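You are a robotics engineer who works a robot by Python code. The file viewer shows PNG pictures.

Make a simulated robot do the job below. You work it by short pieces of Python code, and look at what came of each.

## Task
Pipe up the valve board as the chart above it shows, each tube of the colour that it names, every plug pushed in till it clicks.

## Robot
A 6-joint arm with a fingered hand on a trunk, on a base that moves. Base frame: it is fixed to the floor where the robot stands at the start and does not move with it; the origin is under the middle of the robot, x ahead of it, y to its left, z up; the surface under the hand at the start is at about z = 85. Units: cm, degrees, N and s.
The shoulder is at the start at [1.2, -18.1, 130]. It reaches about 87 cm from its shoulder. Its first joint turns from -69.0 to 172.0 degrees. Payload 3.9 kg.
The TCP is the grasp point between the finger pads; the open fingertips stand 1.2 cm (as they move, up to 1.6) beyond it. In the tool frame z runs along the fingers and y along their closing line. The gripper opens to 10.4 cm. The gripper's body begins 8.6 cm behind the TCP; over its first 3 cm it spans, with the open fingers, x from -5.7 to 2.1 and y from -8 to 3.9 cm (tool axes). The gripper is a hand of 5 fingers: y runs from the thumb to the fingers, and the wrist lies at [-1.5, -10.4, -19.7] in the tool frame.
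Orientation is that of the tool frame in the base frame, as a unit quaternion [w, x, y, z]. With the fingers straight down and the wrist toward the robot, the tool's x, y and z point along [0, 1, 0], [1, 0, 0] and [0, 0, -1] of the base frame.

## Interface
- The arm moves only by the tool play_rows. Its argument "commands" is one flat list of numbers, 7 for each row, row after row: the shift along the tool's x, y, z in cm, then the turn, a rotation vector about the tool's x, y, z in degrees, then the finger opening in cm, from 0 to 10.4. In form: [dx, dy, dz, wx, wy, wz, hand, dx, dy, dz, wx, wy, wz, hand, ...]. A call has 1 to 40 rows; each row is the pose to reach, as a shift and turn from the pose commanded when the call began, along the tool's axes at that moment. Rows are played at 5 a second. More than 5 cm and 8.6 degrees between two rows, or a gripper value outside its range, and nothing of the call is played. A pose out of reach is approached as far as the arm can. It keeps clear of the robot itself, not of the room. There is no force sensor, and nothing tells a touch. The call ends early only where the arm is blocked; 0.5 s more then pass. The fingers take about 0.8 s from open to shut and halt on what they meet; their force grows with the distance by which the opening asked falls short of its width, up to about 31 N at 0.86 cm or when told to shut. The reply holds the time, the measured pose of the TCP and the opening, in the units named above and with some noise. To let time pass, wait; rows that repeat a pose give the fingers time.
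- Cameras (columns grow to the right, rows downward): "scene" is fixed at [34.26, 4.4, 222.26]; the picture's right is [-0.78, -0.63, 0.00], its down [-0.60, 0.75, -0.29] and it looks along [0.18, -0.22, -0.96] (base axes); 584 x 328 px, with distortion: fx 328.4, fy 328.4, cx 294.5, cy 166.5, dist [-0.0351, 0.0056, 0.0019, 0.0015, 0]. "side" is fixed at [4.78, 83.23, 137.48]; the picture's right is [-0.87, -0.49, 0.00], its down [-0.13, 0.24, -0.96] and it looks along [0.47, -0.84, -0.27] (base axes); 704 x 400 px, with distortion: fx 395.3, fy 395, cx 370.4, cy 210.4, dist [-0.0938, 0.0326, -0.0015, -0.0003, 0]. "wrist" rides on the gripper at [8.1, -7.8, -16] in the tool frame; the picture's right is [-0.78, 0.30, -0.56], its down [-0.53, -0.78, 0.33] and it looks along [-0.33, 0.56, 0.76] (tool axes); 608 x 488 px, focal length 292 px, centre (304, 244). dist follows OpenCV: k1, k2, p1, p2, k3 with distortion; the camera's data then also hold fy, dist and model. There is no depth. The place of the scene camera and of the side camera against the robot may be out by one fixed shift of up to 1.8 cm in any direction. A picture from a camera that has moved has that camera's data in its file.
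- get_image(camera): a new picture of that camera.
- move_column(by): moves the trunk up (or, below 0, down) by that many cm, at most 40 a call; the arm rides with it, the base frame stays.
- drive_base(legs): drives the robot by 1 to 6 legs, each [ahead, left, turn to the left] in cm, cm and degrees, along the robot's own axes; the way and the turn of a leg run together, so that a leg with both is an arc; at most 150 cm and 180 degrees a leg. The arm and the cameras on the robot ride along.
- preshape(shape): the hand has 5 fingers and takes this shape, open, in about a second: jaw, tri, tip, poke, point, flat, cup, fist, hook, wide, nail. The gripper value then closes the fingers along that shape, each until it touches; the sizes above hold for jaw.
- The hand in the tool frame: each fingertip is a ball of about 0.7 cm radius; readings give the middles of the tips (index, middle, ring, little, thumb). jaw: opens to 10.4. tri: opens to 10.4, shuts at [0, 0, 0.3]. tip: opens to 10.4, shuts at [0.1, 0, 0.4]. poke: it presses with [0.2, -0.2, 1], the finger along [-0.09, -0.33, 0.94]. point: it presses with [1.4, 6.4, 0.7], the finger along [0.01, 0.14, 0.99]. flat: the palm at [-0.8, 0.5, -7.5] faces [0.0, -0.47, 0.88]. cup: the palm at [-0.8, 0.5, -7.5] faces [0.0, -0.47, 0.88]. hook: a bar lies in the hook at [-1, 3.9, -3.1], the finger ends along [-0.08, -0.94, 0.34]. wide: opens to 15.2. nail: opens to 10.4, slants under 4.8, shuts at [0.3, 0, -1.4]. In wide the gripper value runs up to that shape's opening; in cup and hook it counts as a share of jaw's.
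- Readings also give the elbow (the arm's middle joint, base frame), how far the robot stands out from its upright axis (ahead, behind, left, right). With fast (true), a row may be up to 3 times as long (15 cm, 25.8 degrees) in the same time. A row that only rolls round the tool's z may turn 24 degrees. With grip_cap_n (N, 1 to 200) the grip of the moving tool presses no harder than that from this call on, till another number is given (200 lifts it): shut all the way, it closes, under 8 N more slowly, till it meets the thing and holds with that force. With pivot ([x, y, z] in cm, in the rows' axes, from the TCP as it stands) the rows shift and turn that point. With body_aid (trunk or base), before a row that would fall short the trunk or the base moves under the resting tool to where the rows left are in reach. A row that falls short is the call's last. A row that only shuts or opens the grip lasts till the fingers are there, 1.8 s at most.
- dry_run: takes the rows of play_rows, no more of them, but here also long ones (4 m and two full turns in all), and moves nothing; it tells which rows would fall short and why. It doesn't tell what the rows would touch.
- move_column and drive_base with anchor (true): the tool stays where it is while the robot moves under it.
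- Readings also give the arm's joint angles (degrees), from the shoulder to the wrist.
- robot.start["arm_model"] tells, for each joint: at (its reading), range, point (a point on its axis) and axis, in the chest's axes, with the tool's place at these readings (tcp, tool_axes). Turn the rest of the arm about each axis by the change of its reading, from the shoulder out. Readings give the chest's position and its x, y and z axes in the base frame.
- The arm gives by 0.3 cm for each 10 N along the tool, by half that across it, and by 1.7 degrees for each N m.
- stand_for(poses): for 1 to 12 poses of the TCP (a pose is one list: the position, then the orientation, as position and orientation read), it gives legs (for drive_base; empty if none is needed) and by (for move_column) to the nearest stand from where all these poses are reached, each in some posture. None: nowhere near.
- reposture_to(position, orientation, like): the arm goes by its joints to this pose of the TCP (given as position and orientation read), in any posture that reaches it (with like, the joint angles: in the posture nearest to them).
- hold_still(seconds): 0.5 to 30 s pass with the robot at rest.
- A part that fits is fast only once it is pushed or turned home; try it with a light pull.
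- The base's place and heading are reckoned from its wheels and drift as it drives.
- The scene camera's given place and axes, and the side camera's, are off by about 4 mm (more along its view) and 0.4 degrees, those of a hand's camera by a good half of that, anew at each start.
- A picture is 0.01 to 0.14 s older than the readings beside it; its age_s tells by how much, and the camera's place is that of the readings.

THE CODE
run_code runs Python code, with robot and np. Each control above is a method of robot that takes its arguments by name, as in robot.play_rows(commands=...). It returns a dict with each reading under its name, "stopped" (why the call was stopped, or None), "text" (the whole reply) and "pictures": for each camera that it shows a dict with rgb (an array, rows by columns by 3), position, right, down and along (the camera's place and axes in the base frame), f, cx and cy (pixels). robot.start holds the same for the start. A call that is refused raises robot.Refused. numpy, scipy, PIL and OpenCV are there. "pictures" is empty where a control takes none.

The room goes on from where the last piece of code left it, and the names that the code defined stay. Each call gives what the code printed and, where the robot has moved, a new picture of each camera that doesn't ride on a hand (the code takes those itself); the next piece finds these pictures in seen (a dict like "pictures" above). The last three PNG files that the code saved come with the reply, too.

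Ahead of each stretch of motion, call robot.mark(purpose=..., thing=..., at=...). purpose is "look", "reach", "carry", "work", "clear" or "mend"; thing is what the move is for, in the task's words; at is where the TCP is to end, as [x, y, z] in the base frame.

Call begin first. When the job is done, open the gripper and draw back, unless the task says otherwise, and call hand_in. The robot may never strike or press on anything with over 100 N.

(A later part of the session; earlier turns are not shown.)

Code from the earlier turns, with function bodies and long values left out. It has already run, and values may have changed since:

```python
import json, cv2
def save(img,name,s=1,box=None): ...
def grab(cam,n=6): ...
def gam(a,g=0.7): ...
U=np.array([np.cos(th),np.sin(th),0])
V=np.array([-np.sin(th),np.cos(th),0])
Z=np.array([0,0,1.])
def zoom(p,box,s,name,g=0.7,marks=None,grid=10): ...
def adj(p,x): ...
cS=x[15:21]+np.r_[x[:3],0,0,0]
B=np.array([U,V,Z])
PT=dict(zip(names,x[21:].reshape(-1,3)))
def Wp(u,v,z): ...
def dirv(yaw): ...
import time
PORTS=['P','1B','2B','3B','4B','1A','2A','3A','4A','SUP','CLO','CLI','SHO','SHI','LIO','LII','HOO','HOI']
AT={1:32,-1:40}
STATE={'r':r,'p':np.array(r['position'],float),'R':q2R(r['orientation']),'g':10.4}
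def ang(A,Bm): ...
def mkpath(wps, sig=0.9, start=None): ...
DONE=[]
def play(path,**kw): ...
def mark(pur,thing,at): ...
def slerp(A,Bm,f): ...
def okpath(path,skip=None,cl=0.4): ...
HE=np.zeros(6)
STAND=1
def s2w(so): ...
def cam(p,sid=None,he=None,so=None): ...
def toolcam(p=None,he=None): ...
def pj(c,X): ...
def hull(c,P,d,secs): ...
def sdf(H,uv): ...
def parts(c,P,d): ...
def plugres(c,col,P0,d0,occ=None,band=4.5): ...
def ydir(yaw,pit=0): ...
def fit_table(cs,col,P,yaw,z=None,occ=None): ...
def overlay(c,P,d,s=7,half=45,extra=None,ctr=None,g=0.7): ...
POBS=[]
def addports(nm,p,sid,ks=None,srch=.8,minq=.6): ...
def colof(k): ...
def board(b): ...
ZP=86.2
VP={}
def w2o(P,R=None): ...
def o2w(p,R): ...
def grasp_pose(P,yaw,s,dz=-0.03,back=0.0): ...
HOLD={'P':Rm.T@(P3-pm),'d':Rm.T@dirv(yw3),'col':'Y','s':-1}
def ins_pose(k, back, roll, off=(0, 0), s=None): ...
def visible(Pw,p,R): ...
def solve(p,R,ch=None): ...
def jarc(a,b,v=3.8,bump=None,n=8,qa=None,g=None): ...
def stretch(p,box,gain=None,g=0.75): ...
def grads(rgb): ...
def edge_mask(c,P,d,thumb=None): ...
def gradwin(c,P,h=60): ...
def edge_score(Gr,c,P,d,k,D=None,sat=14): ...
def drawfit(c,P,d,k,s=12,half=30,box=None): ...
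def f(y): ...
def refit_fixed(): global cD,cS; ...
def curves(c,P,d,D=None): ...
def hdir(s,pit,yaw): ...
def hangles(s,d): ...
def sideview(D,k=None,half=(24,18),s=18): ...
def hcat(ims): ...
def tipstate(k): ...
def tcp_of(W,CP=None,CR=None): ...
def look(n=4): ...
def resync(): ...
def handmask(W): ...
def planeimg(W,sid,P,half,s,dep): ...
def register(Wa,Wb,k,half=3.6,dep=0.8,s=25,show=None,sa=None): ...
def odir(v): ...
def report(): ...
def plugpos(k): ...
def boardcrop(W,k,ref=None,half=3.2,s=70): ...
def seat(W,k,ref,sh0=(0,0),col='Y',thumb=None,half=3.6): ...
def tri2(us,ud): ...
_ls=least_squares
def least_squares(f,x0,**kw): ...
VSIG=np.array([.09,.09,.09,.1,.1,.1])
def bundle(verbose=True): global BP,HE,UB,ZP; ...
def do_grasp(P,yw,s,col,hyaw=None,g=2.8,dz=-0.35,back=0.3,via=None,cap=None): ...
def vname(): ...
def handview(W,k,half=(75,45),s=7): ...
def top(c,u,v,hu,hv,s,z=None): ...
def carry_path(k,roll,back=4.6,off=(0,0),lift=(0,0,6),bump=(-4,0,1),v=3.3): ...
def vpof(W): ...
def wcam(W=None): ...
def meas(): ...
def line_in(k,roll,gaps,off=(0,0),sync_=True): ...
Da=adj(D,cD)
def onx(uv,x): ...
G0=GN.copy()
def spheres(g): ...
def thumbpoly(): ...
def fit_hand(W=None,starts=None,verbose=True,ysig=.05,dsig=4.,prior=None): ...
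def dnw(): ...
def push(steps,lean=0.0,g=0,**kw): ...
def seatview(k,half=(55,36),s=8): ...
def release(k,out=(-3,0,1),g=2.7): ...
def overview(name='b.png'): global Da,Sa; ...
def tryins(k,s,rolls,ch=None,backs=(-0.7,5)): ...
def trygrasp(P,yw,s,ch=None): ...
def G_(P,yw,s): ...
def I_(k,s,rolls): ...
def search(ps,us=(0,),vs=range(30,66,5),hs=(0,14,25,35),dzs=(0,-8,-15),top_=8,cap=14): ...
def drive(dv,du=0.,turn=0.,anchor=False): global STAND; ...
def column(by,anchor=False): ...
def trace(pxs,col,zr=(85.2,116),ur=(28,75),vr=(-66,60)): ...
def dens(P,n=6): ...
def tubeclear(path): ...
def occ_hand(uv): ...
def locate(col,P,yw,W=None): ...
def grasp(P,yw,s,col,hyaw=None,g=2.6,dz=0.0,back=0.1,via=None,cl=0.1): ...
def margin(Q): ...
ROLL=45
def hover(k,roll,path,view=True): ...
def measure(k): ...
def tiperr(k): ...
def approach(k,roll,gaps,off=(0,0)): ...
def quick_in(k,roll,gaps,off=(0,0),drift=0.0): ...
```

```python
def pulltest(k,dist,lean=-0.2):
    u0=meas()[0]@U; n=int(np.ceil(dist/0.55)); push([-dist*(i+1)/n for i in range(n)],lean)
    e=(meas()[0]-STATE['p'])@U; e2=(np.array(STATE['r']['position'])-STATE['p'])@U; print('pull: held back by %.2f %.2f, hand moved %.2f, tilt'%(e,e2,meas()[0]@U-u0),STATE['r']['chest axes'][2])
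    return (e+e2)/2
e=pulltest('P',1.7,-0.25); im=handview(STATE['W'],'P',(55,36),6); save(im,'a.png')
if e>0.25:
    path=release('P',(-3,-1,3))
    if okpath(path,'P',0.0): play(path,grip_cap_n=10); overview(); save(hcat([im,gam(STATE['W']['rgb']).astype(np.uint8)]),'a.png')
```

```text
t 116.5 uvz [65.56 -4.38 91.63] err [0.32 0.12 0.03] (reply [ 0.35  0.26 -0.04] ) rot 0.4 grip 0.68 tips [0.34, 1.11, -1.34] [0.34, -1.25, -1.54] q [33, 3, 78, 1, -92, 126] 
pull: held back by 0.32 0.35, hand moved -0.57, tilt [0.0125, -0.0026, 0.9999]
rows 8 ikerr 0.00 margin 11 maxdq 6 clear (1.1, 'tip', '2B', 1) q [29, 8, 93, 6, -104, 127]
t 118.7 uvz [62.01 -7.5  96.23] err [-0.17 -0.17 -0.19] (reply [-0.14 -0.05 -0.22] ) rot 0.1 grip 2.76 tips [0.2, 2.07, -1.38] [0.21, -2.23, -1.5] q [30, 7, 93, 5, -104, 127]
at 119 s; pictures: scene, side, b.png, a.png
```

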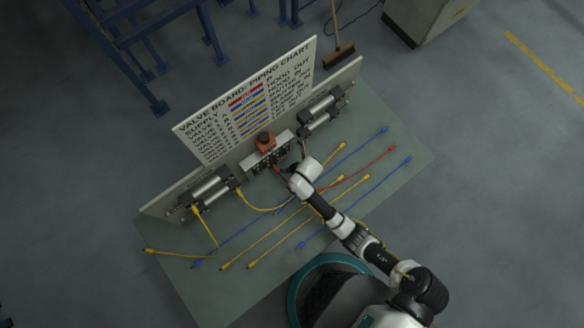

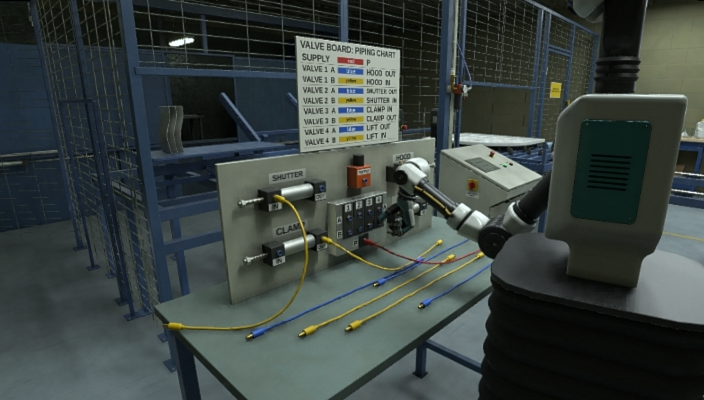

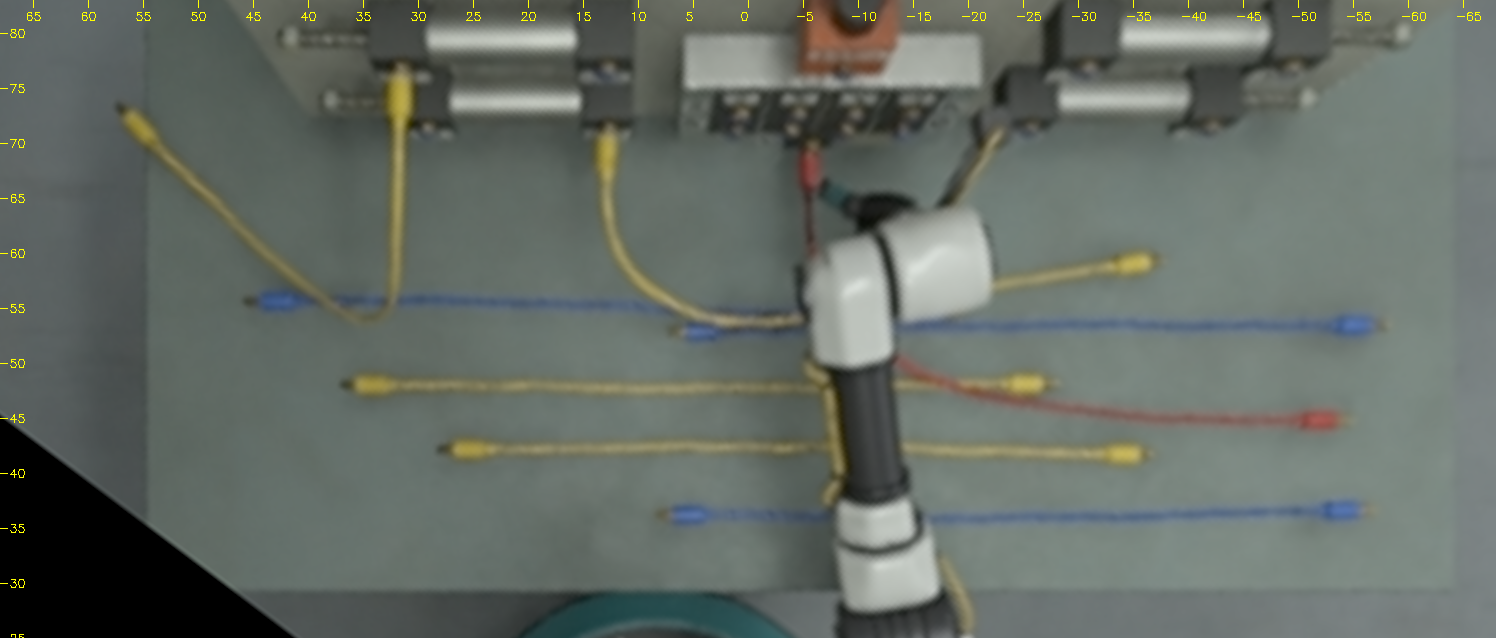

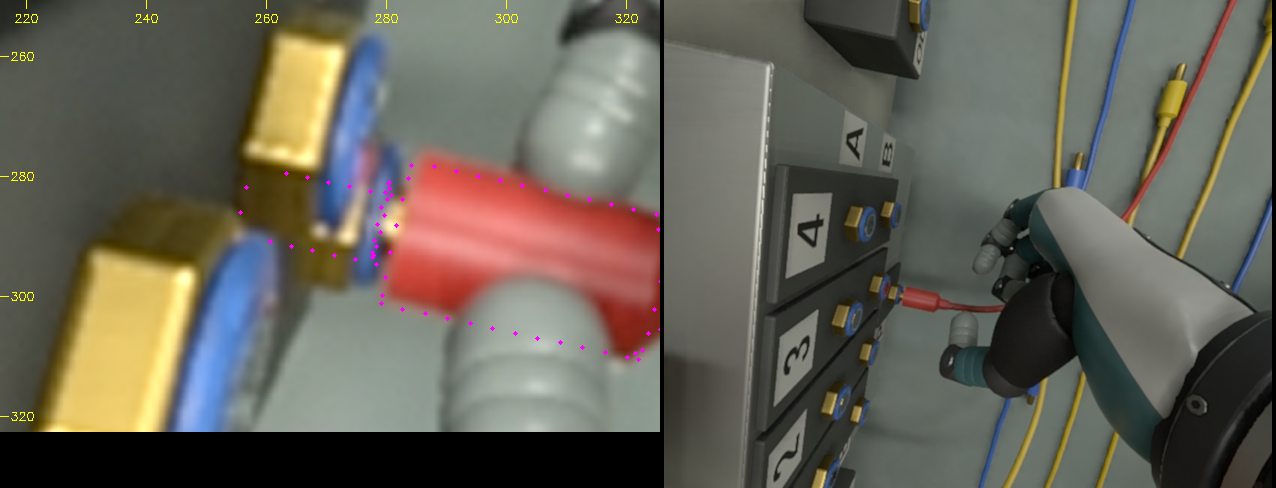

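```python
W=look(12); addports(vname(),W,STAND); bundle(False); c=wcam(W); m=pj(c,PT['P'])[0]; bx=(int(m[0]-22),int(m[1]-18),int(m[0]+50),int(m[1]+24))
save(zoom(stretch(W,bx),bx,15,None,grid=10,marks=pj(c,[PT['P']-g*UB+.75*s*V for g in (0,2.74) for s in (-1,1)])),'a.png')
```

```text
W25 3B(0.05,-0.22 q0.69 n86) 1A(0.19,-0.18 q0.78 n123) 4A(-0.00,-0.18 q0.71 n248)
at 119 s; pictures: a.png
```

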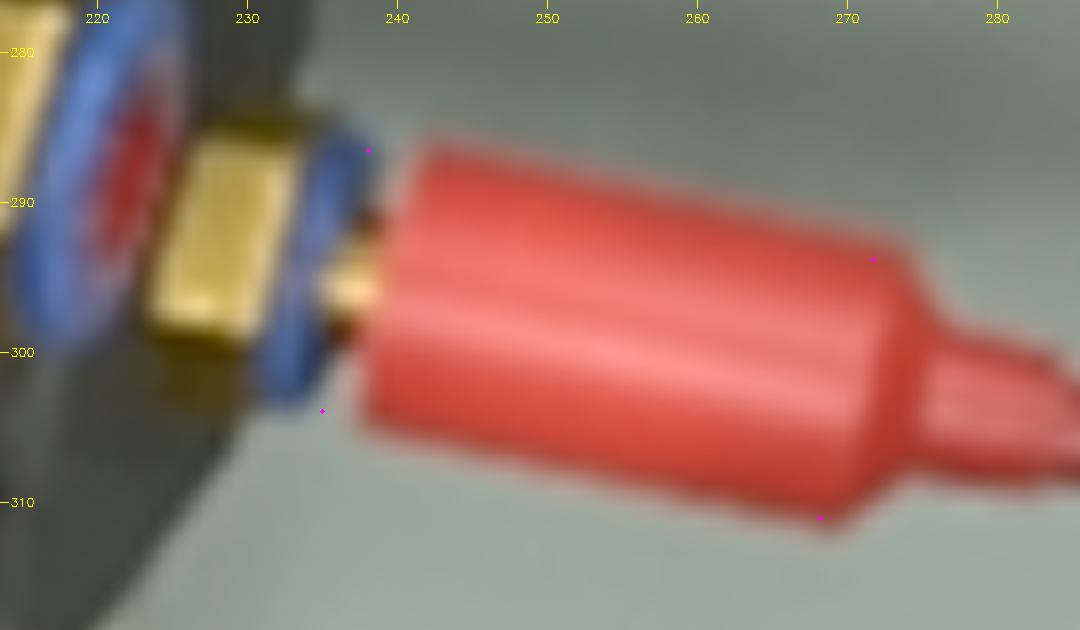

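```python
DONE.remove('P')
def regrip_path(k,roll,s,gap,col,dz=0.12,back=0.25,g=2.7):
    d=hdir(s,0,0); dn=np.array([-s*d[2],0,s*d[0]]); HOLD.update(P=G0+back*d-dz*dn,d=d,s=s,col=col); resync(); p,R=ins_pose(k,gap,roll)
    return p,R,R@dn
p,R,dn=regrip_path('P',45,1,0.25,'R'); mark('mend','red plug in P',p)
path=mkpath([(p-2.4*dn-0.4*odir(UB),R,2.7,2.2),(p,R,2.7,1.0)],sig=0.7)
if okpath(path,'P',0.2):
    play(path+[(p,R,2.1),(p,R,0)],grip_cap_n=31); im0=handview(STATE['W'],'P',(50,36),7); t0=STATE['r']['chest axes'][2]
    mark('work','push the plug into P',ins_pose('P',0,45)[0])
    push([0.4,0.8,1.2,1.55,1.9],0.2); print(t0,STATE['r']['chest axes'][2]); save(hcat([im0,handview(STATE['W'],'P',(50,36),7)]),'a.png')
```

```text
rows 8 ikerr 0.01 margin 12 maxdq 5 clear (1.8, 'tip', '2B', 5) q [31, 4, 79, 3, -87, 121]
t 122.1 uvz [65.57 -4.01 91.34] err [-0.01 -0.01  0.17] (reply [-0.04  0.1   0.23] ) rot 0.2 grip 1.15 tips [0.26, 1.16, -1.45] [0.28, -1.2, -1.55] q [31, 3, 79, 2, -87, 121] 
t 123.5 uvz [66.39 -3.98 91.27] err [-1.1  -0.11  0.24] (reply [-1.24 -0.05  0.15] ) rot 0.4 grip 1.15 tips [0.3, 1.25, -1.41] [0.05, -1.17, -1.7] q [34, 3, 74, 2, -86, 121] 
[0.0094, -0.0029, 1.0] [0.0037, -0.001, 1.0]
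at 124 s; pictures: scene, side, a.png
```

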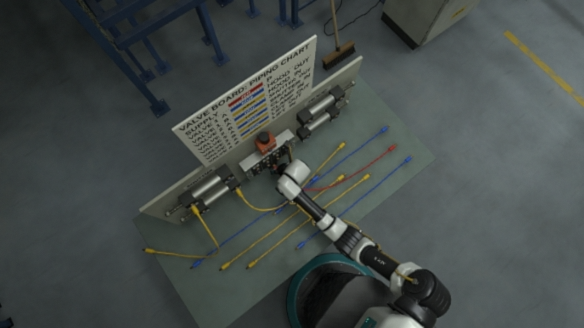

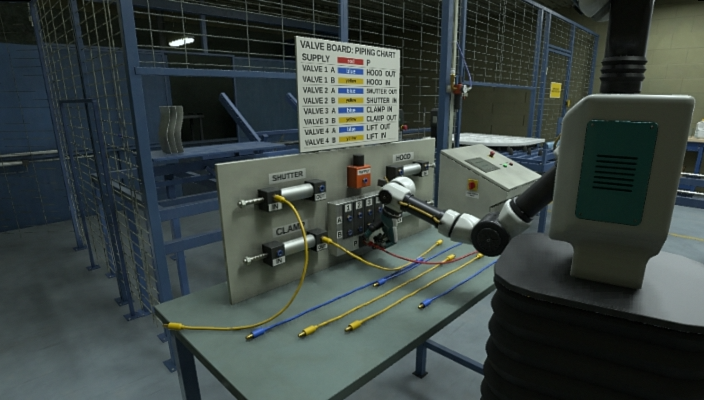

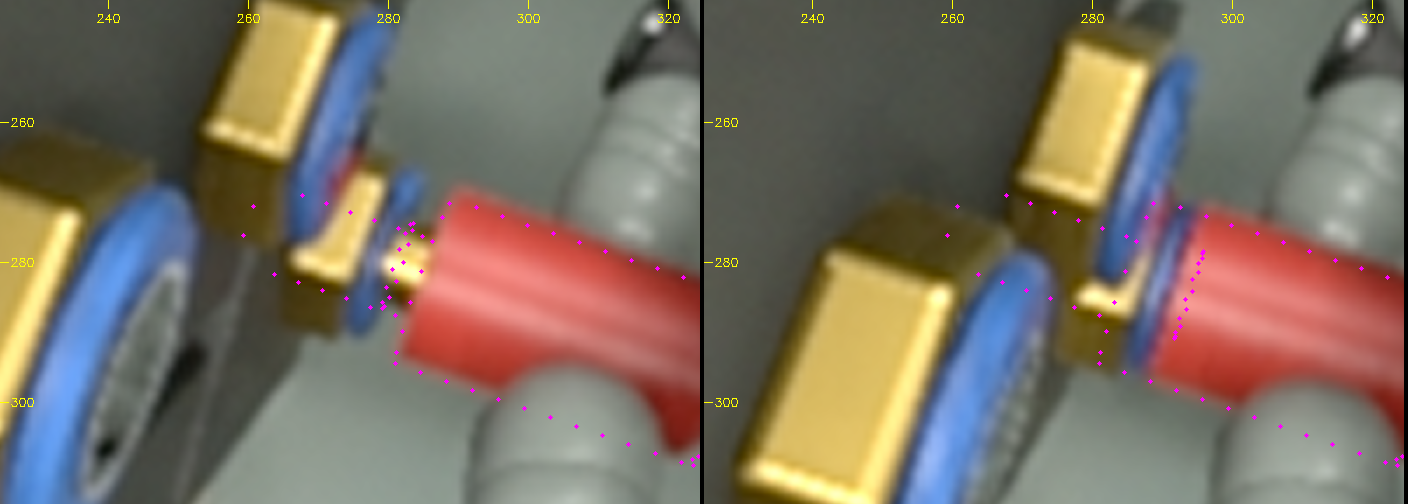

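```python
e=pulltest('P',2.05,-0.2); im=handview(STATE['W'],'P',(50,36),9); save(im,'a.png')
```

```text
t 124.7 uvz [65.82 -3.94 91.36] err [0.38 0.06 0.19] (reply [0.44 0.07 0.17] ) rot 0.3 grip 0.94 tips [0.22, 1.18, -1.36] [0.29, -1.26, -1.54] q [31, 3, 80, 2, -87, 121] 
pull: held back by 0.38 0.44, hand moved -0.57, tilt [0.0119, -0.0036, 0.9999]
at 125 s; pictures: scene, side, a.png
```

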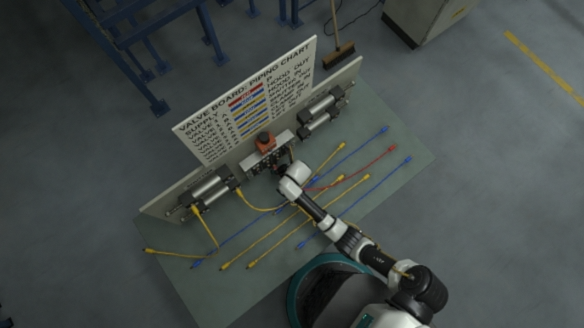

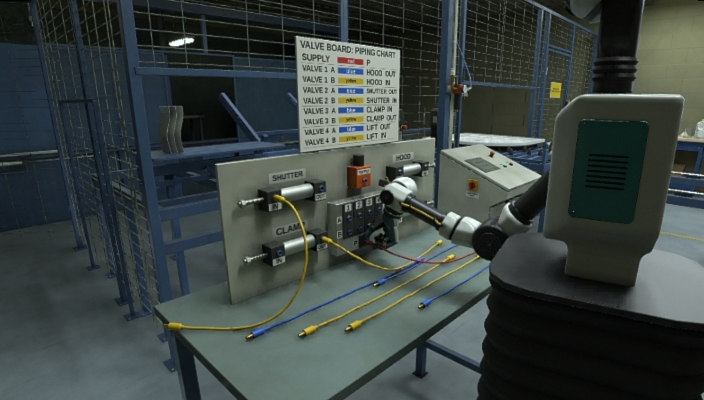

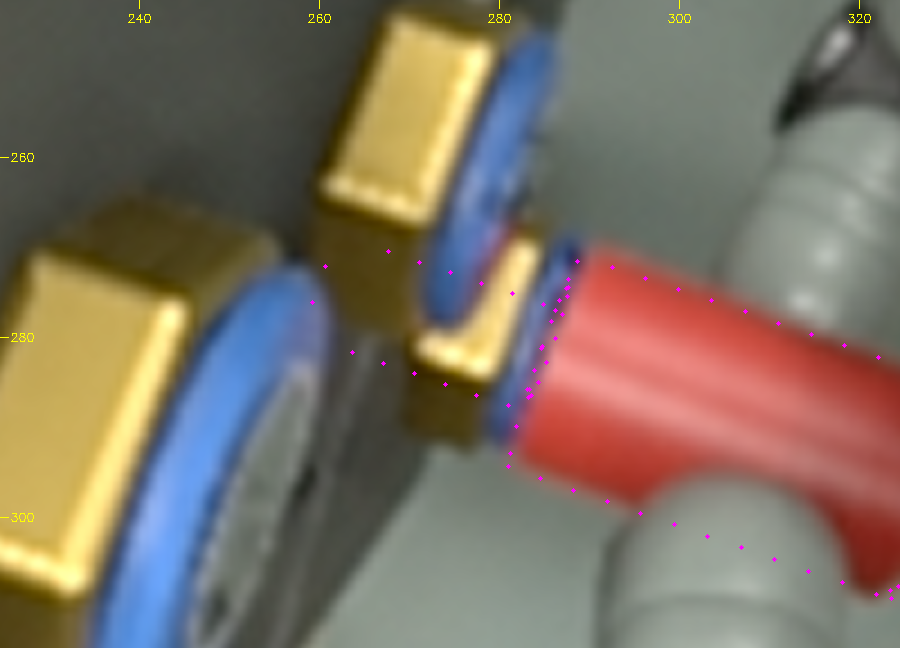

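```python
def hover_pose(P,yw,s):
    pg,Rg=grasp_pose(P,yw,s,0,0.1); d=odir(dirv(yw))
    return (pg+3.2*Z-3.0*d if s==1 else pg+4.5*Z),Rg
Y2T=Wp(59.1,-35.2,ZP); hv,Rg=hover_pose(Y2T,-80,-1); print(visible(Y2T,hv,Rg)); trygrasp(Y2T,-80,-1); tryins('3B',-1,(0,15,30))
path=release('P',(-3,-1,3)); a=path[-1]
rel=path[:2]; b=(hv+3*Z-1.5*U,Rg,2.6); p1=rel[-1][0]; dn=dnw(); p2=p1-2.6*dn-0.5*odir(UB)
path=rel+mkpath([(p2,a[1],2.7,1.5),a+(2.5,)]+jarc(a,b,3.6,bump=-2*U+2*Z)+[(hv,Rg,2.6,2.2)],sig=0.8,start=rel[-1])
print(np.array([B@p for p,R,g in path[::4]])); ok=okpath(path,'P',0.2); print(ok)
```

```text
([245, 280], 54)
  grasp [ 59.1  -35.2   85.82] -80 -1 33 38 (1.4, 'tip', 'table') [8, 27, 76, -20, -47, 3]
  3B -1 0 [40, 35] (-0.3, 'ldip', '3A') [15, 23, 105, 49, -68, -84]
  3B -1 15 [40, 40] (-0.0, 'ldip', '3A') [12, 30, 102, 70, -55, -86]
  3B -1 30 [36, 40] (0.1, 'rpip', '3A') [10, 35, 96, 94, -45, -95]
[[ 65.89  -4.    91.17]
 [ 65.36  -5.27  92.56]
 [ 61.41  -9.6   95.3 ]
 [ 59.16 -15.99  93.86]
 [ 57.44 -22.47  92.67]
 [ 56.65 -28.8   91.99]
 [ 56.85 -34.5   92.16]
 [ 58.59 -36.72  89.59]]
rows 30 ikerr 0.01 margin 17 maxdq 7 clear (1.5, 'tip', '2B', 1) q [7, 30, 85, -15, -55, -1]
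True
at 125 s; pictures: scene, side
```

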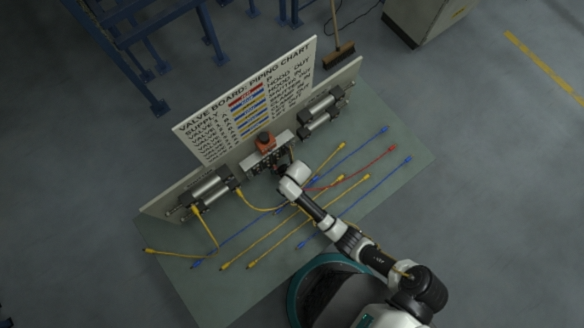

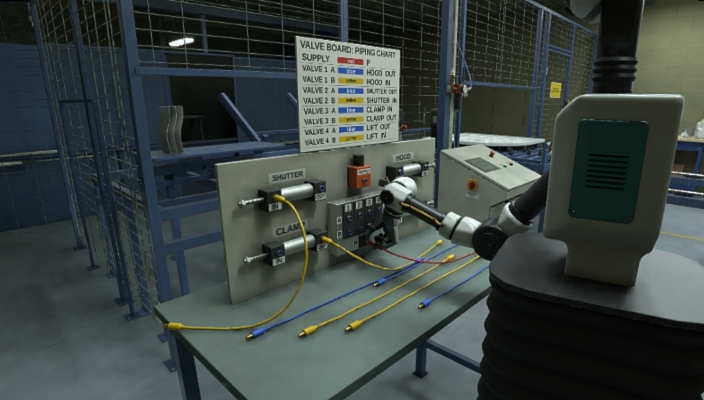

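```python
AT[-1]=47; DONE.remove('P')
def reach(P,yw,s,thing,bump=(-2,0,2),pre=(-1.5,0,3),g=2.6,v=3.6,go=True,first=None):
    hv,Rg=hover_pose(P,yw,s); resync(); a=(STATE['p'],STATE['R'],STATE['g']); w=[]
    if first is not None: a=(a[0]+B.T@np.array(first,float),a[1],a[2]); w=[a+(2.8,)]
    b=(hv+B.T@np.array(pre,float),Rg,g); path=mkpath(w+jarc(a,b,v,bump=B.T@np.array(bump,float))+[(hv,Rg,g,2.2)],sig=0.9)
    if not go: print(np.array([B@p for p,R,g in path[::4]])); okpath(path); return path
    if not okpath(path): print(np.array([B@p for p,R,g in path[::4]])); return False
    mark('reach',thing,hv); play(path); addports(vname(),STATE['W'],STAND); bundle(False); return True
path=release('P',(-2,-1.5,2))
if okpath(path,'P',0.2):
    play(path,grip_cap_n=10); imP=gam(STATE['W']['rgb'])[240:340,190:330]
    if reach(Y2T,-80,-1,'loose plug of the yellow tube from CLAMP OUT'):
        P,yw,im0=locate('Y',Y2T,-80); save(hcat([gam(STATE['W']['rgb']).astype(np.uint8),im0,cv2.resize(imP.astype(np.uint8),None,fx=4,fy=4,interpolation=cv2.INTER_CUBIC)]),'a.png')
```

```text
rows 8 ikerr 0.01 margin 19 maxdq 5 clear (1.5, 'tip', '2B', 1) q [28, 9, 91, 8, -96, 122]
t 127.0 uvz [63.33 -7.24 95.03] err [-0.05  0.1   0.02] (reply [-0.1   0.14 -0.06] ) rot 0.2 grip 2.82 tips [0.14, 2.09, -1.45] [0.24, -2.23, -1.54] q [28, 8, 91, 7, -96, 122] 
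rows 25 ikerr 0.01 margin 19 maxdq 7 clear (3.9, 'ttip', '3B', 0) q [8, 29, 83, -18, -54, -1]
t 132.3 uvz [ 58.67 -36.75  89.6 ] err [0.01 0.   0.08] (reply [0.06 0.05 0.06] ) rot 0.4 grip 2.5 tips [0.11, 1.96, -1.29] [0.23, -2.14, -1.54] q [8, 28, 84, -18, -55, -1] 
W26 
plug [ 59.2  -34.7   85.82] yaw -81.4 off 0.37 rms 0.10
at 132 s; pictures: scene, side, a.png
```

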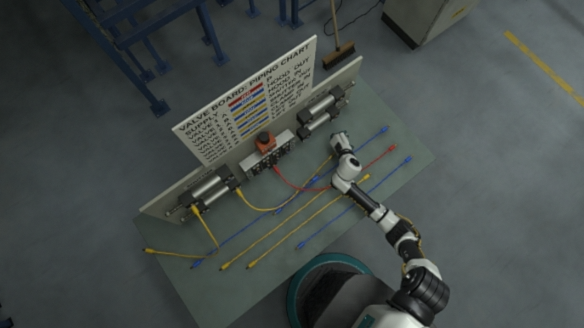

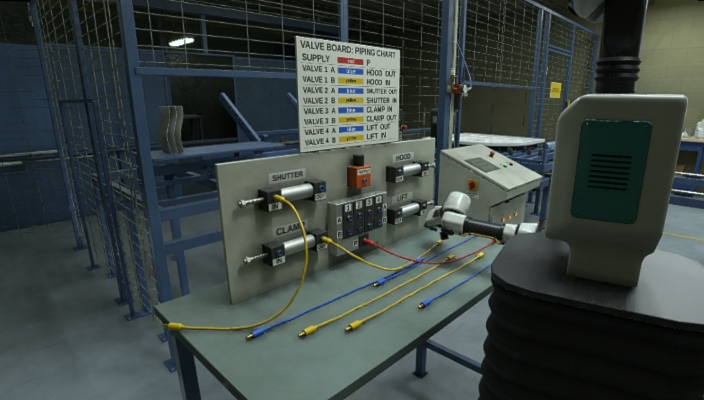

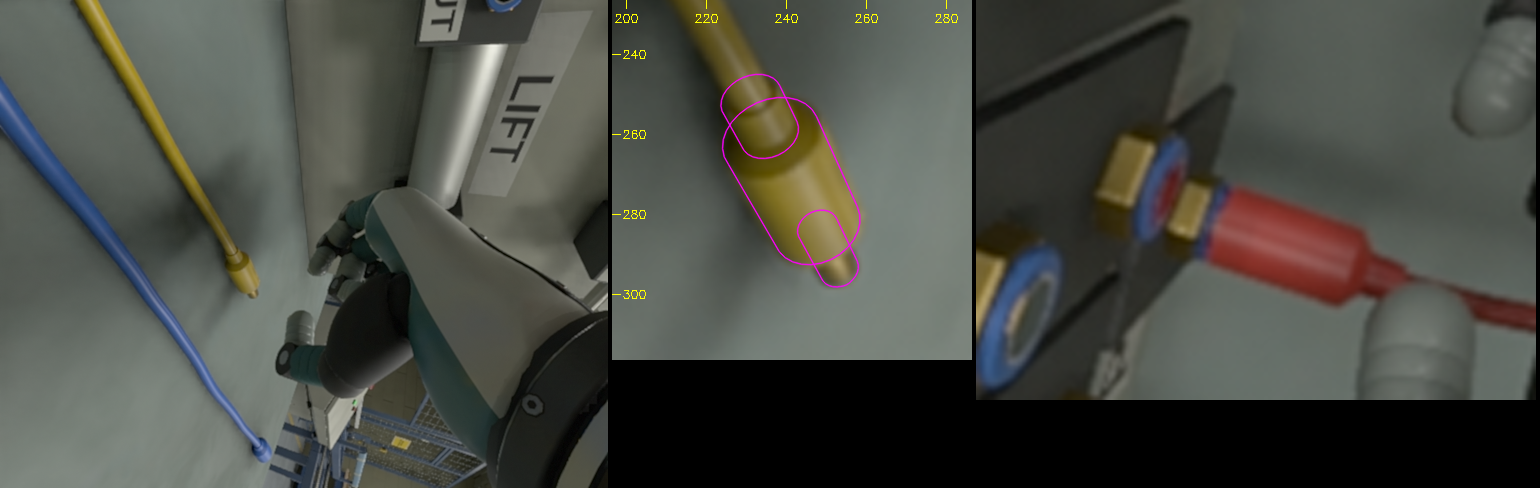

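```python
P=P-0.12*V
im1=grasp(P,yw,-1,'Y',back=0.4,via=1.6*Z); save(im1,'a.png')
```

```text
rows 6 ikerr 0.01 margin 32 maxdq 3 clear (1.4, 'tip', 'table', 5) q [9, 25, 73, -25, -47, 4]
t 134.6 uvz [ 58.79 -36.16  84.95] err [ 0.1  -0.07 -0.07] (reply [-0.07  0.04 -0.05] ) rot 0.1 grip 1.5 tips [0.32, 1.37, -1.4] [0.22, -1.4, -1.48] q [9, 24, 75, -26, -48, 4] 
  fit -76.9 [ 0.07 -0.03 -1.29] pitch -0.1 yaw 0.5 tip [-2.02 -0.01  0.94] |  fit -76.9 [ 0.08 -0.04 -1.3 ] pitch -0.1 yaw 0.7 tip [-2.01 -0.    0.93] | below tips -0.04 ahead 0.25
at 135 s; pictures: scene, side, a.png
```

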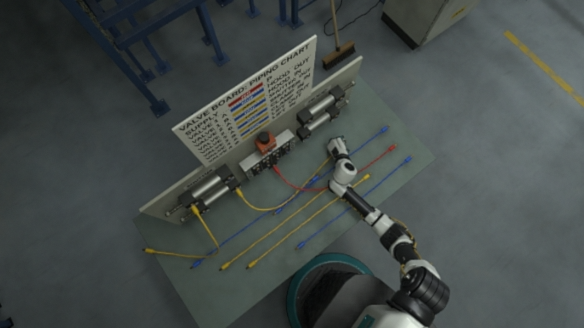

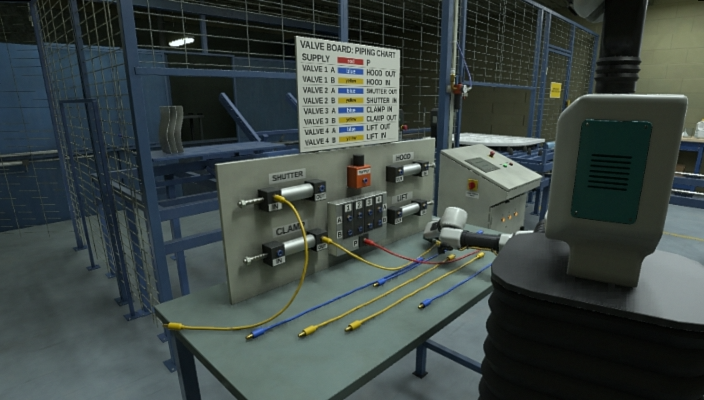

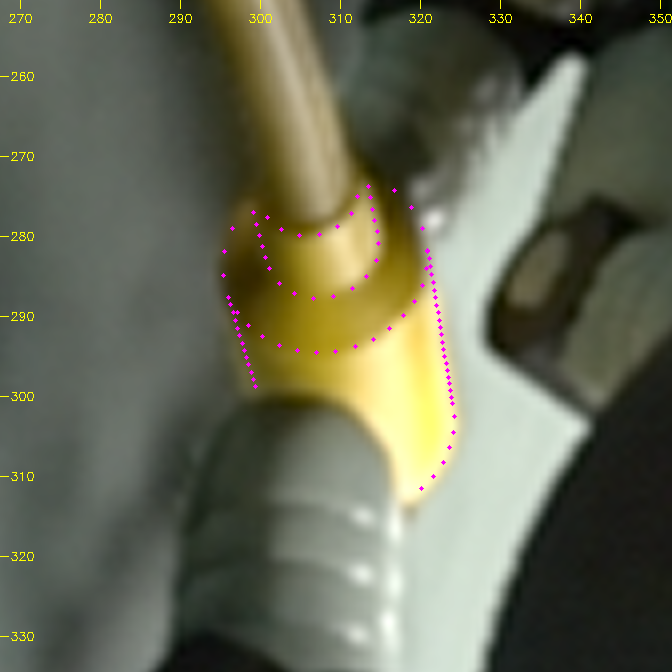

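```python
ROLL=20; mark('carry','yellow tube to VALVE 3 B',ins_pose('3B',0,ROLL)[0])
path=carry_path('3B',ROLL,3.2,lift=(-1,0,7),bump=(-4,0,2.5)); print(np.array([B@p for p,R,g in path[::4]]))
def quickpose(W,k,n=6,minq=.7):
    c=cam(W); pm,Rm=o2w(*tcp_of(W)); ks=[j for j in PORTS if j not in DONE and visible(PT[j],*tcp_of(W))[1]>7]; ks=sorted(ks,key=lambda j:np.linalg.norm(PT[j]-PT[k]))[:n]
    nm=vname(); addports(nm,W,STAND,ks or ['none'][:0] or [k],srch=.6,minq=minq); ob=[o for o in POBS if o[0]==nm]
    if ob:
        X=np.array([PT[o[3]] for o in ob]); uv=np.array([o[4] for o in ob]); sg=np.array([.25 if o[5]>150 else .4 for o in ob])[:,None]
        s=_ls(lambda e:np.r_[e/(VSIG*1.3),((pj(cam(W,he=HE+e),X)-uv)/sg).ravel()],np.ones(6)*.01,loss='soft_l1',f_scale=2); VP[nm]=s.x; print('  VP',s.x,'rms %.1f'%np.sqrt(np.mean(s.fun**2)))
def measure(k):
    W=STATE['W']; quickpose(W,k); im=fit_hand(starts=[(0,0),(-6,0),(0,6),(0,-6)],dsig=6); tipstate(k); D=grab('side',3)
    if HOLD['s']==1: save(hcat([handview(W,k,(62,38),7),sideview(D,k,(17,13),20)]),'a.png')
    else: save(hcat([gam(W['rgb']).astype(np.uint8),im[60:620,60:620],sideview(D,k,(14,14),18)]),'a.png')
    return True
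hover('3B',ROLL,path)
```

```text
[[ 58.69 -36.09  85.06]
 [ 58.16 -35.98  89.37]
 [ 56.92 -30.18  91.06]
 [ 58.46 -20.02  91.74]
 [ 62.39  -9.43  95.02]]
rows 20 ikerr 0.01 margin 32 maxdq 9 clear (1.5, 'tip', 'table', 0) q [15, 30, 96, 76, -51, -91]
t 139.2 uvz [63.32 -6.84 96.04] err [-0.08  0.19 -0.17] (reply [-0.1   0.16 -0.07] ) rot 0.3 grip 0.83 tips [0.29, 1.09, -1.3] [0.3, -1.1, -1.53] q [14, 29, 97, 75, -51, -90] 
W27 4A(0.01,-0.02 q0.93 n409) SHO(0.06,0.01 q0.94 n72)
  VP [0.03 0.01 0.01 0.02 0.01 0.01] rms 0.1
  fit -37.8 [ 0.3   0.   -1.06] pitch -9.0 yaw 6.6 tip [-2.09  0.35  0.8 ] |  fit -37.2 [ 0.24 -0.01 -1.01] pitch -9.9 yaw 4.1 tip [-2.19  0.21  0.83] | below tips 0.28 ahead 0.21
  POOR FIT, plug may be lost
tip rel port (in,left,up) [-1.56  0.19 -0.15] gap face-mouth 3.26 dir yaw 0.3 pitch 0.1
at 142 s; pictures: scene, side, a.png
```

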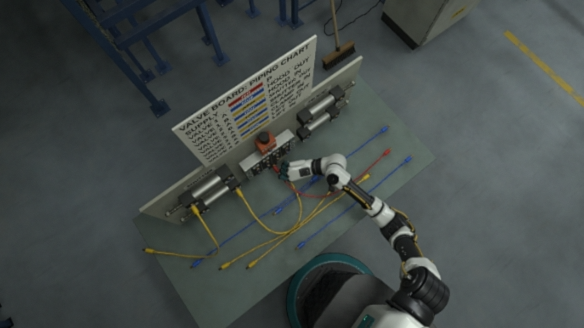

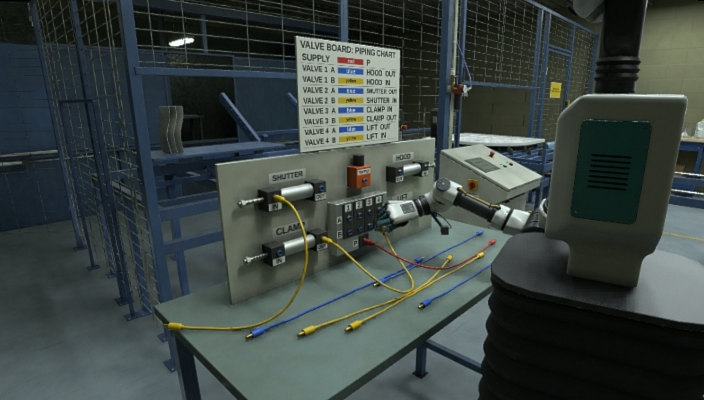

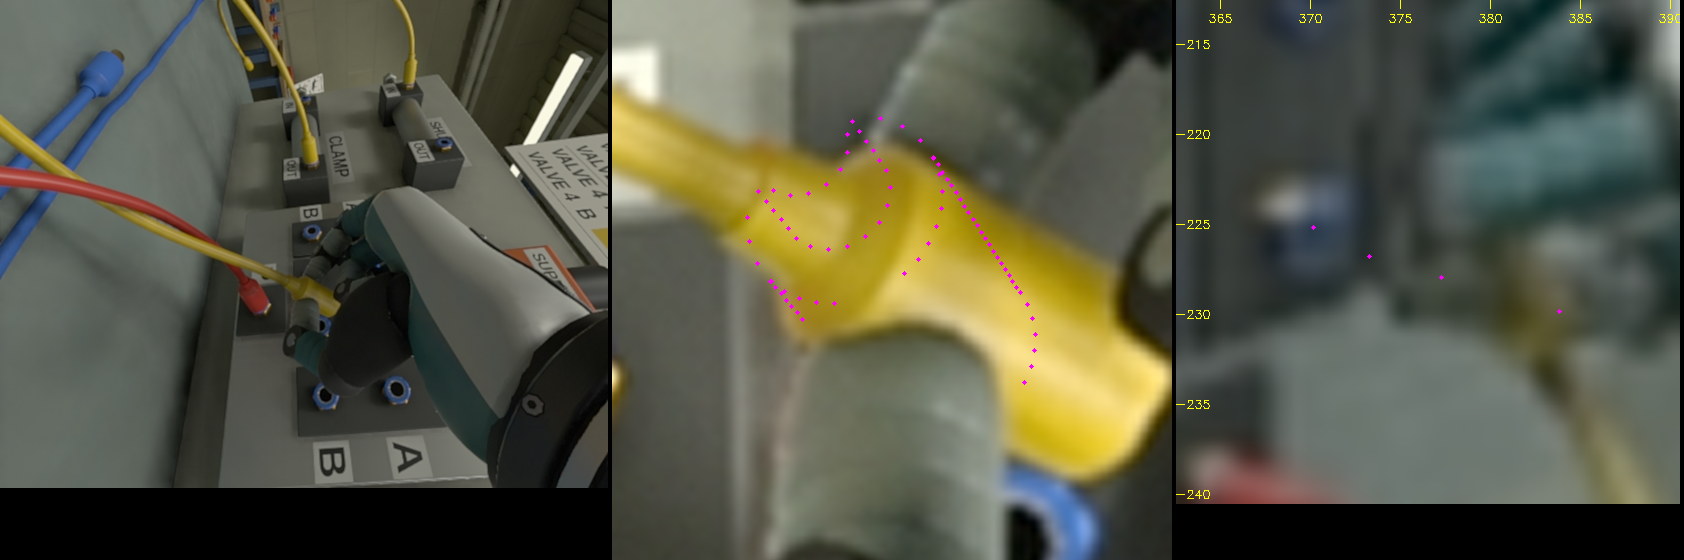

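```python
def gsample(Gr,uv,n):
    x0,y0,G=Gr; xy=((uv-[x0,y0]+.5)*4-.5); xy[:,0]=np.clip(xy[:,0],0,G.shape[1]-1.01); xy[:,1]=np.clip(xy[:,1],0,G.shape[0]-1.01); i=np.round(xy).astype(int)
    g=G[i[:,1],i[:,0]].reshape(-1,3,2); return np.sqrt((np.einsum('ncj,nj->nc',g,n)**2).mean(1))
def gn_fit(c,Gr,y,pose,thumb,prior,drop=()):
    for it,rad in enumerate((5,4,3,2.5,2,1.5,1.5)):
        P,d=pose(y); uv,n,lab=curves(c,P,d)
        if it in (0,3): k=edge_mask(c,P,d,thumb)&~np.isin(lab,drop)
        ts=np.arange(-rad,rad+.01,.25); u,nn=uv[k],n[k]; m=gsample(Gr,(u[:,None]+ts[None,:,None]*nn[:,None]).reshape(-1,2),np.repeat(nn,len(ts),0)).reshape(len(u),-1)
        sc=m*np.exp(-.5*(ts/(rad*1.0))**2); j=np.clip(sc.argmax(1),1,len(ts)-2); ar=np.arange(len(u))
        for _ in range(3): j=np.clip(j+(m[ar,j+1]>m[ar,j])*1-((m[ar,j-1]>m[ar,j])&(m[ar,j+1]<=m[ar,j]))*1,1,len(ts)-2)
        a,b,cc=m[ar,j-1],m[ar,j],m[ar,j+1]; t=ts[j]+.25*np.clip((a-cc)/(2*(a-2*b+cc)-1e-6),-1,1); w=np.clip(b/10,0,1)**2/(1+(t/(rad*.4))**2)
        J=np.stack([((curves(c,*pose(y+.02*e))[0][k]-u)*nn).sum(1)/.02 for e in np.eye(5)],1); r0=prior(y); Jp=np.stack([(prior(y+.02*e)-r0)/.02 for e in np.eye(5)],1); s2=1/0.8**2
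        y=y+np.linalg.solve(s2*(J*w[:,None]).T@J+Jp.T@Jp+1e-2*np.eye(5),s2*J.T@(w*t)-Jp.T@r0)
    P,d=pose(y); k=edge_mask(c,P,d,thumb)&~np.isin(lab,drop); return -edge_score(Gr,c,P,d,k)/k.sum()*80+.15*(prior(y)**2).sum(),y,k
def fit_hand(W=None,starts=None,verbose=True,ysig=.06,dsig=8.,drop=(),draw=True):
    W=W or STATE['W']; c=toolcam(W); s=HOLD['s']; ft=np.array(STATE['r']['fingertips']); mid=(ft[0]+ft[4])/2; Gr=gradwin(c,HOLD['P'],64); pit0,yaw0=hangles(s,HOLD['d']); thumb=thumbpoly()
    pose=lambda y:(y[:3],hdir(s,y[3]*20,y[4]*20)); out=[]; ah=(HOLD['P']-mid)@HOLD['d']
    for dp,dy in starts or [(0,0),(-8,0),(8,0),(0,7),(0,-7),(-16,0)]:
        def prior(y):
            P,d=pose(y); dn=np.array([-s*d[2],0,s*d[0]]); return np.array([(P[1]+(mid-P)@d*d[1]-mid[1])/ysig,(y[3]*20-pit0-dp)/dsig,(y[4]*20-yaw0-dy)/dsig,((P-mid)@dn-.1)/.25,((P-mid)@d-ah)/.3])
        d=hdir(s,pit0+dp,yaw0+dy); P=mid+ah*d+.1*np.array([-s*d[2],0,s*d[0]])
        out.append(gn_fit(c,Gr,np.r_[P,(pit0+dp)/20,(yaw0+dy)/20],pose,thumb,prior,drop))
    out.sort(key=lambda a:a[0]); fun,y,k=out[0]; P,d=pose(y); dn=np.array([-s*d[2],0,s*d[0]]); HOLD['fit']=fun
    if verbose:
        for o in out[:2]: print('  fit %.1f'%o[0],o[1][:3],'pitch %.1f yaw %.1f'%tuple(o[1][3:]*20),end=' |')
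        print(' below tips %.2f ahead %.2f'%((P-mid)@dn,(P-mid)@d))
    if fun<-50: HOLD.update(P=P,d=d)
    else: print('  POOR FIT')
    return drawfit(c,P,d,k,8,42) if draw else None
W=look(2); t=time.time(); im=fit_hand(starts=[(-25,0),(-35,0),(-45,0),(-35,-8),(-35,8)]); print(time.time()-t); tipstate('3B'); save(im,'a.png'); print(STATE['r']['clock'])
tryins('3B',-1,(-45,-30,-15))
```

```text
fit -56.8 [-0.18  0.04 -1.28] pitch -38.0 yaw 9.0 |  fit -46.3 [-0.21 -0.02 -1.39] pitch -57.0 yaw -1.2 | below tips 0.06 ahead 0.50
0.20254158973693848
tip rel port (in,left,up) [-2.08 -0.    1.93] gap face-mouth 3.41 dir yaw -3.6 pitch 35.6
139.2
  3B -1 -45 [21, 15] (-0.0, 'ldip', '2A') [24, -4, 97, -9, -85, -110]
  3B -1 -30 [28, 21] (0.0, 'lpip', '2A') [22, 4, 102, 11, -84, -101]
  3B -1 -15 [34, 28] (-0.3, 'lpip', '2A') [19, 14, 105, 30, -77, -92]
at 146 s; pictures: a.png
```

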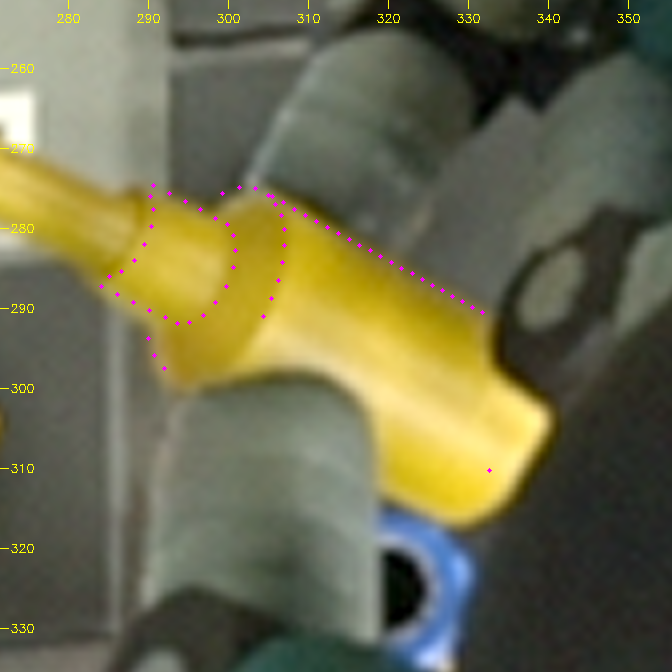

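```python
import inspect
names='grab look save zoom gam hcat top overview cam wcam toolcam pj onz dirv odir toolR hdir meas resync mark mkpath jarc check okpath play solve margin clear tubeclear trace drive column search tryins trygrasp hover_pose reach locate grasp_pose grasp ins_pose carry_path hover measure quickpose addports bundle fit_hand tipstate tiperr line_in approach quick_in push pulltest release regrip_path handview sideview visible register dnw standch vname Wp'.split()
overview('b.png'); W=look(4)
save(hcat([gam(W['rgb']).astype(np.uint8)]),'a.png',1.6)
save(gam(Da['rgb']),'c.png',2)
print(STATE['r']['text'][:1500])
```

```text
clock: 139.2
position: [59.79, -21.87, 96.14]
orientation: [0.408, 0.181, 0.888, 0.109]
grip_width: 0.83
shape: nail
fingertips: [[0.29, 1.09, -1.3], [-0.78, -0.3, -5.69], [-2.48, -0.51, -6.42], [-3.71, -0.61, -6.99], [0.3, -1.1, -1.53]]
joint angles: [14.1, 29.4, 0.0, 97.1, 75.0, -51.1, -90.2]
elbow: [11.92, -28.15, 102.86]
joints allow a turn about the tool's z of: [60.0, -100.0]
trunk travel left (down, up): [-40.3, 5.4]
robot x, y, heading: [1.79, 6.54, -0.8]
stands out: [59.5, 29.8, 28.4, 44.3]
chest position: [-1.11, 6.11, 130.03]
chest axes: [[0.9998, -0.0166, -0.0095], [0.0166, 0.9999, 0.0031], [0.0095, -0.0033, 0.9999]]
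at 152 s; pictures: b.png, a.png, c.png
```

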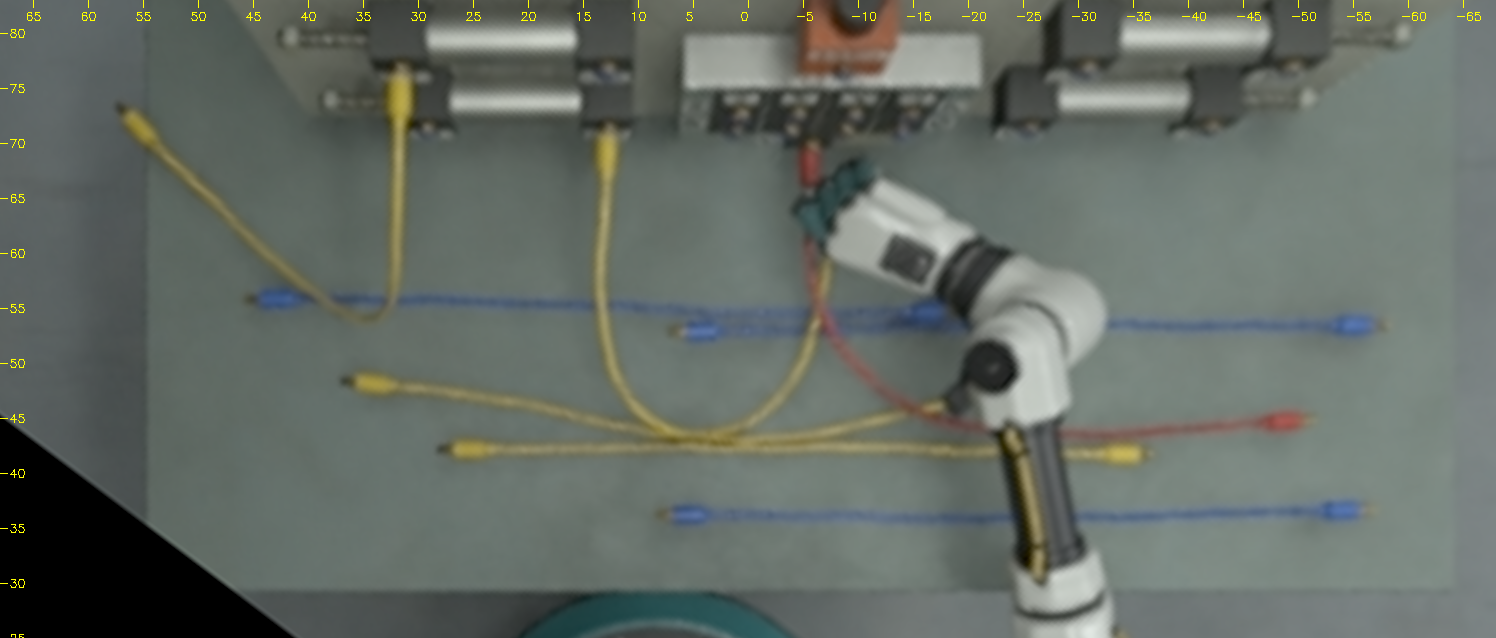

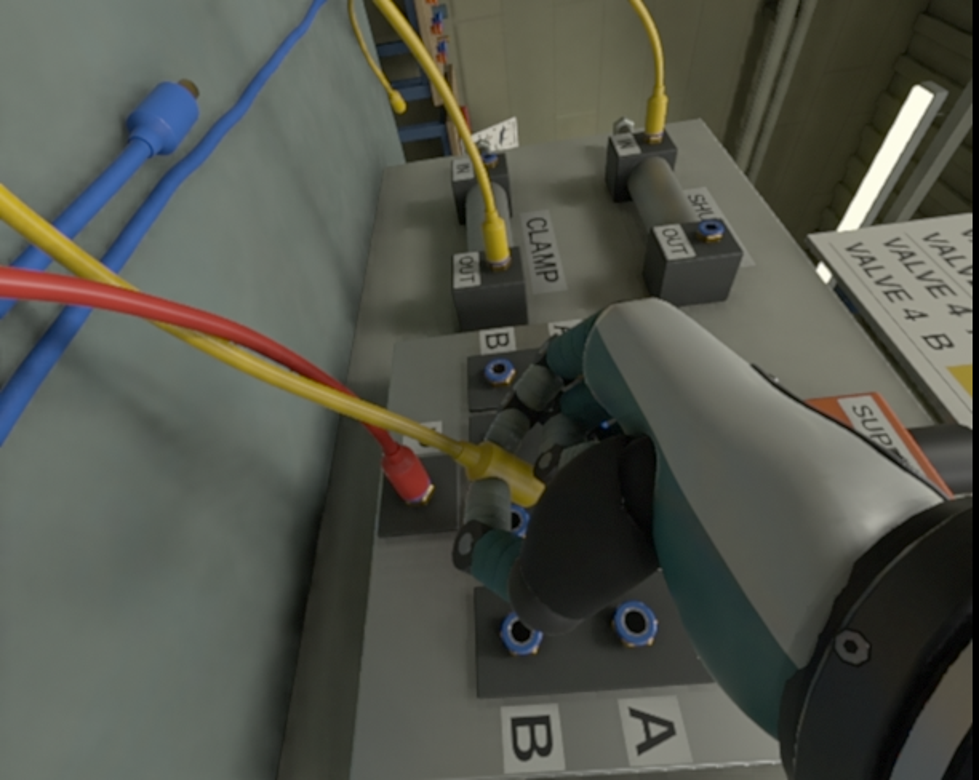

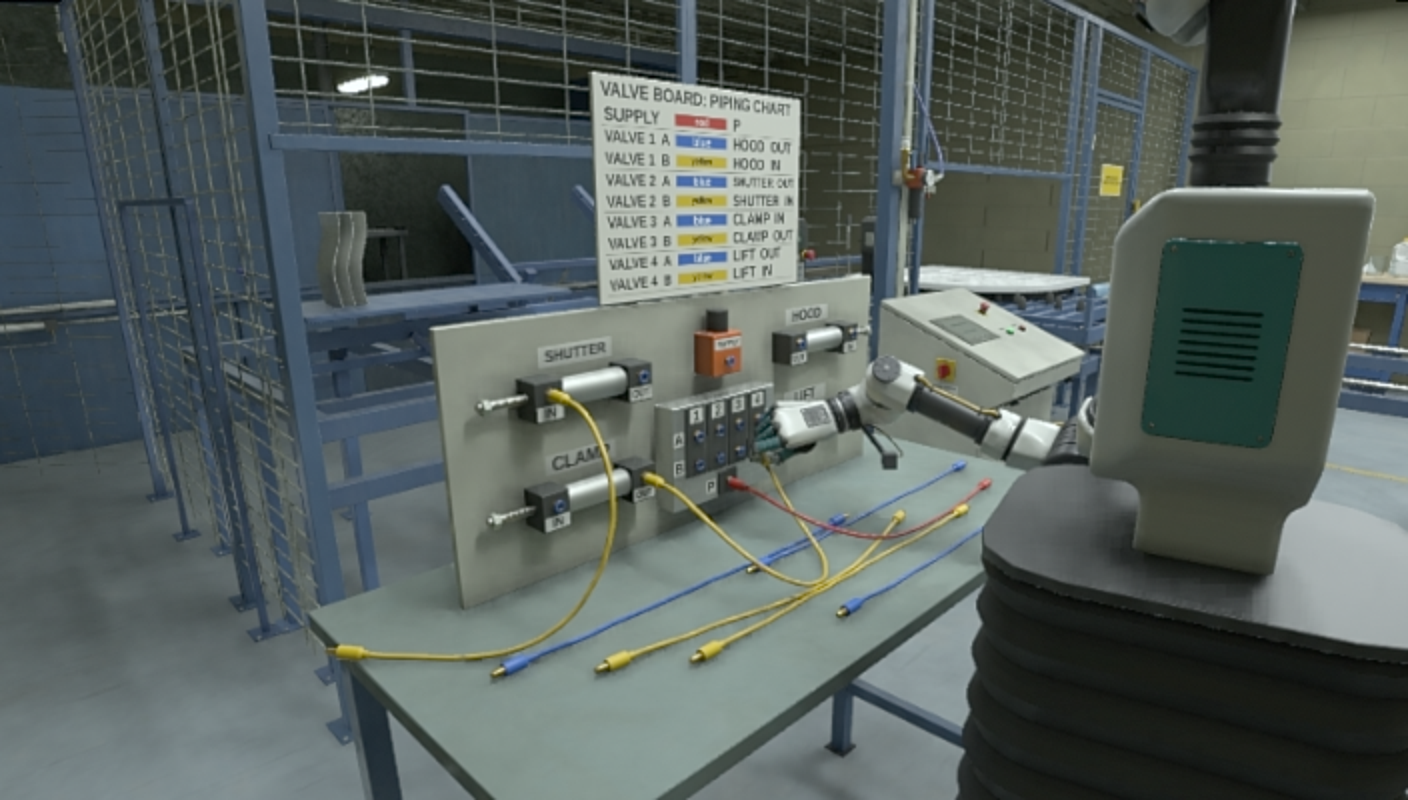

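```python
S0=robot.start['pictures']; print(S0.keys())
s0=dict(S0['scene']); s0['rgb']=s0['rgb'].astype(float)
save(top(adj(s0,cS),58,0,36,75,10),'a.png')
save(gam(grab('scene',6)['rgb'],0.6),'b.png',2.5)
zoom(W,(280,60,350,120),12,'c.png')
```

```text
dict_keys(['scene', 'wrist', 'side'])
at 157 s; pictures: a.png, b.png, c.png
```

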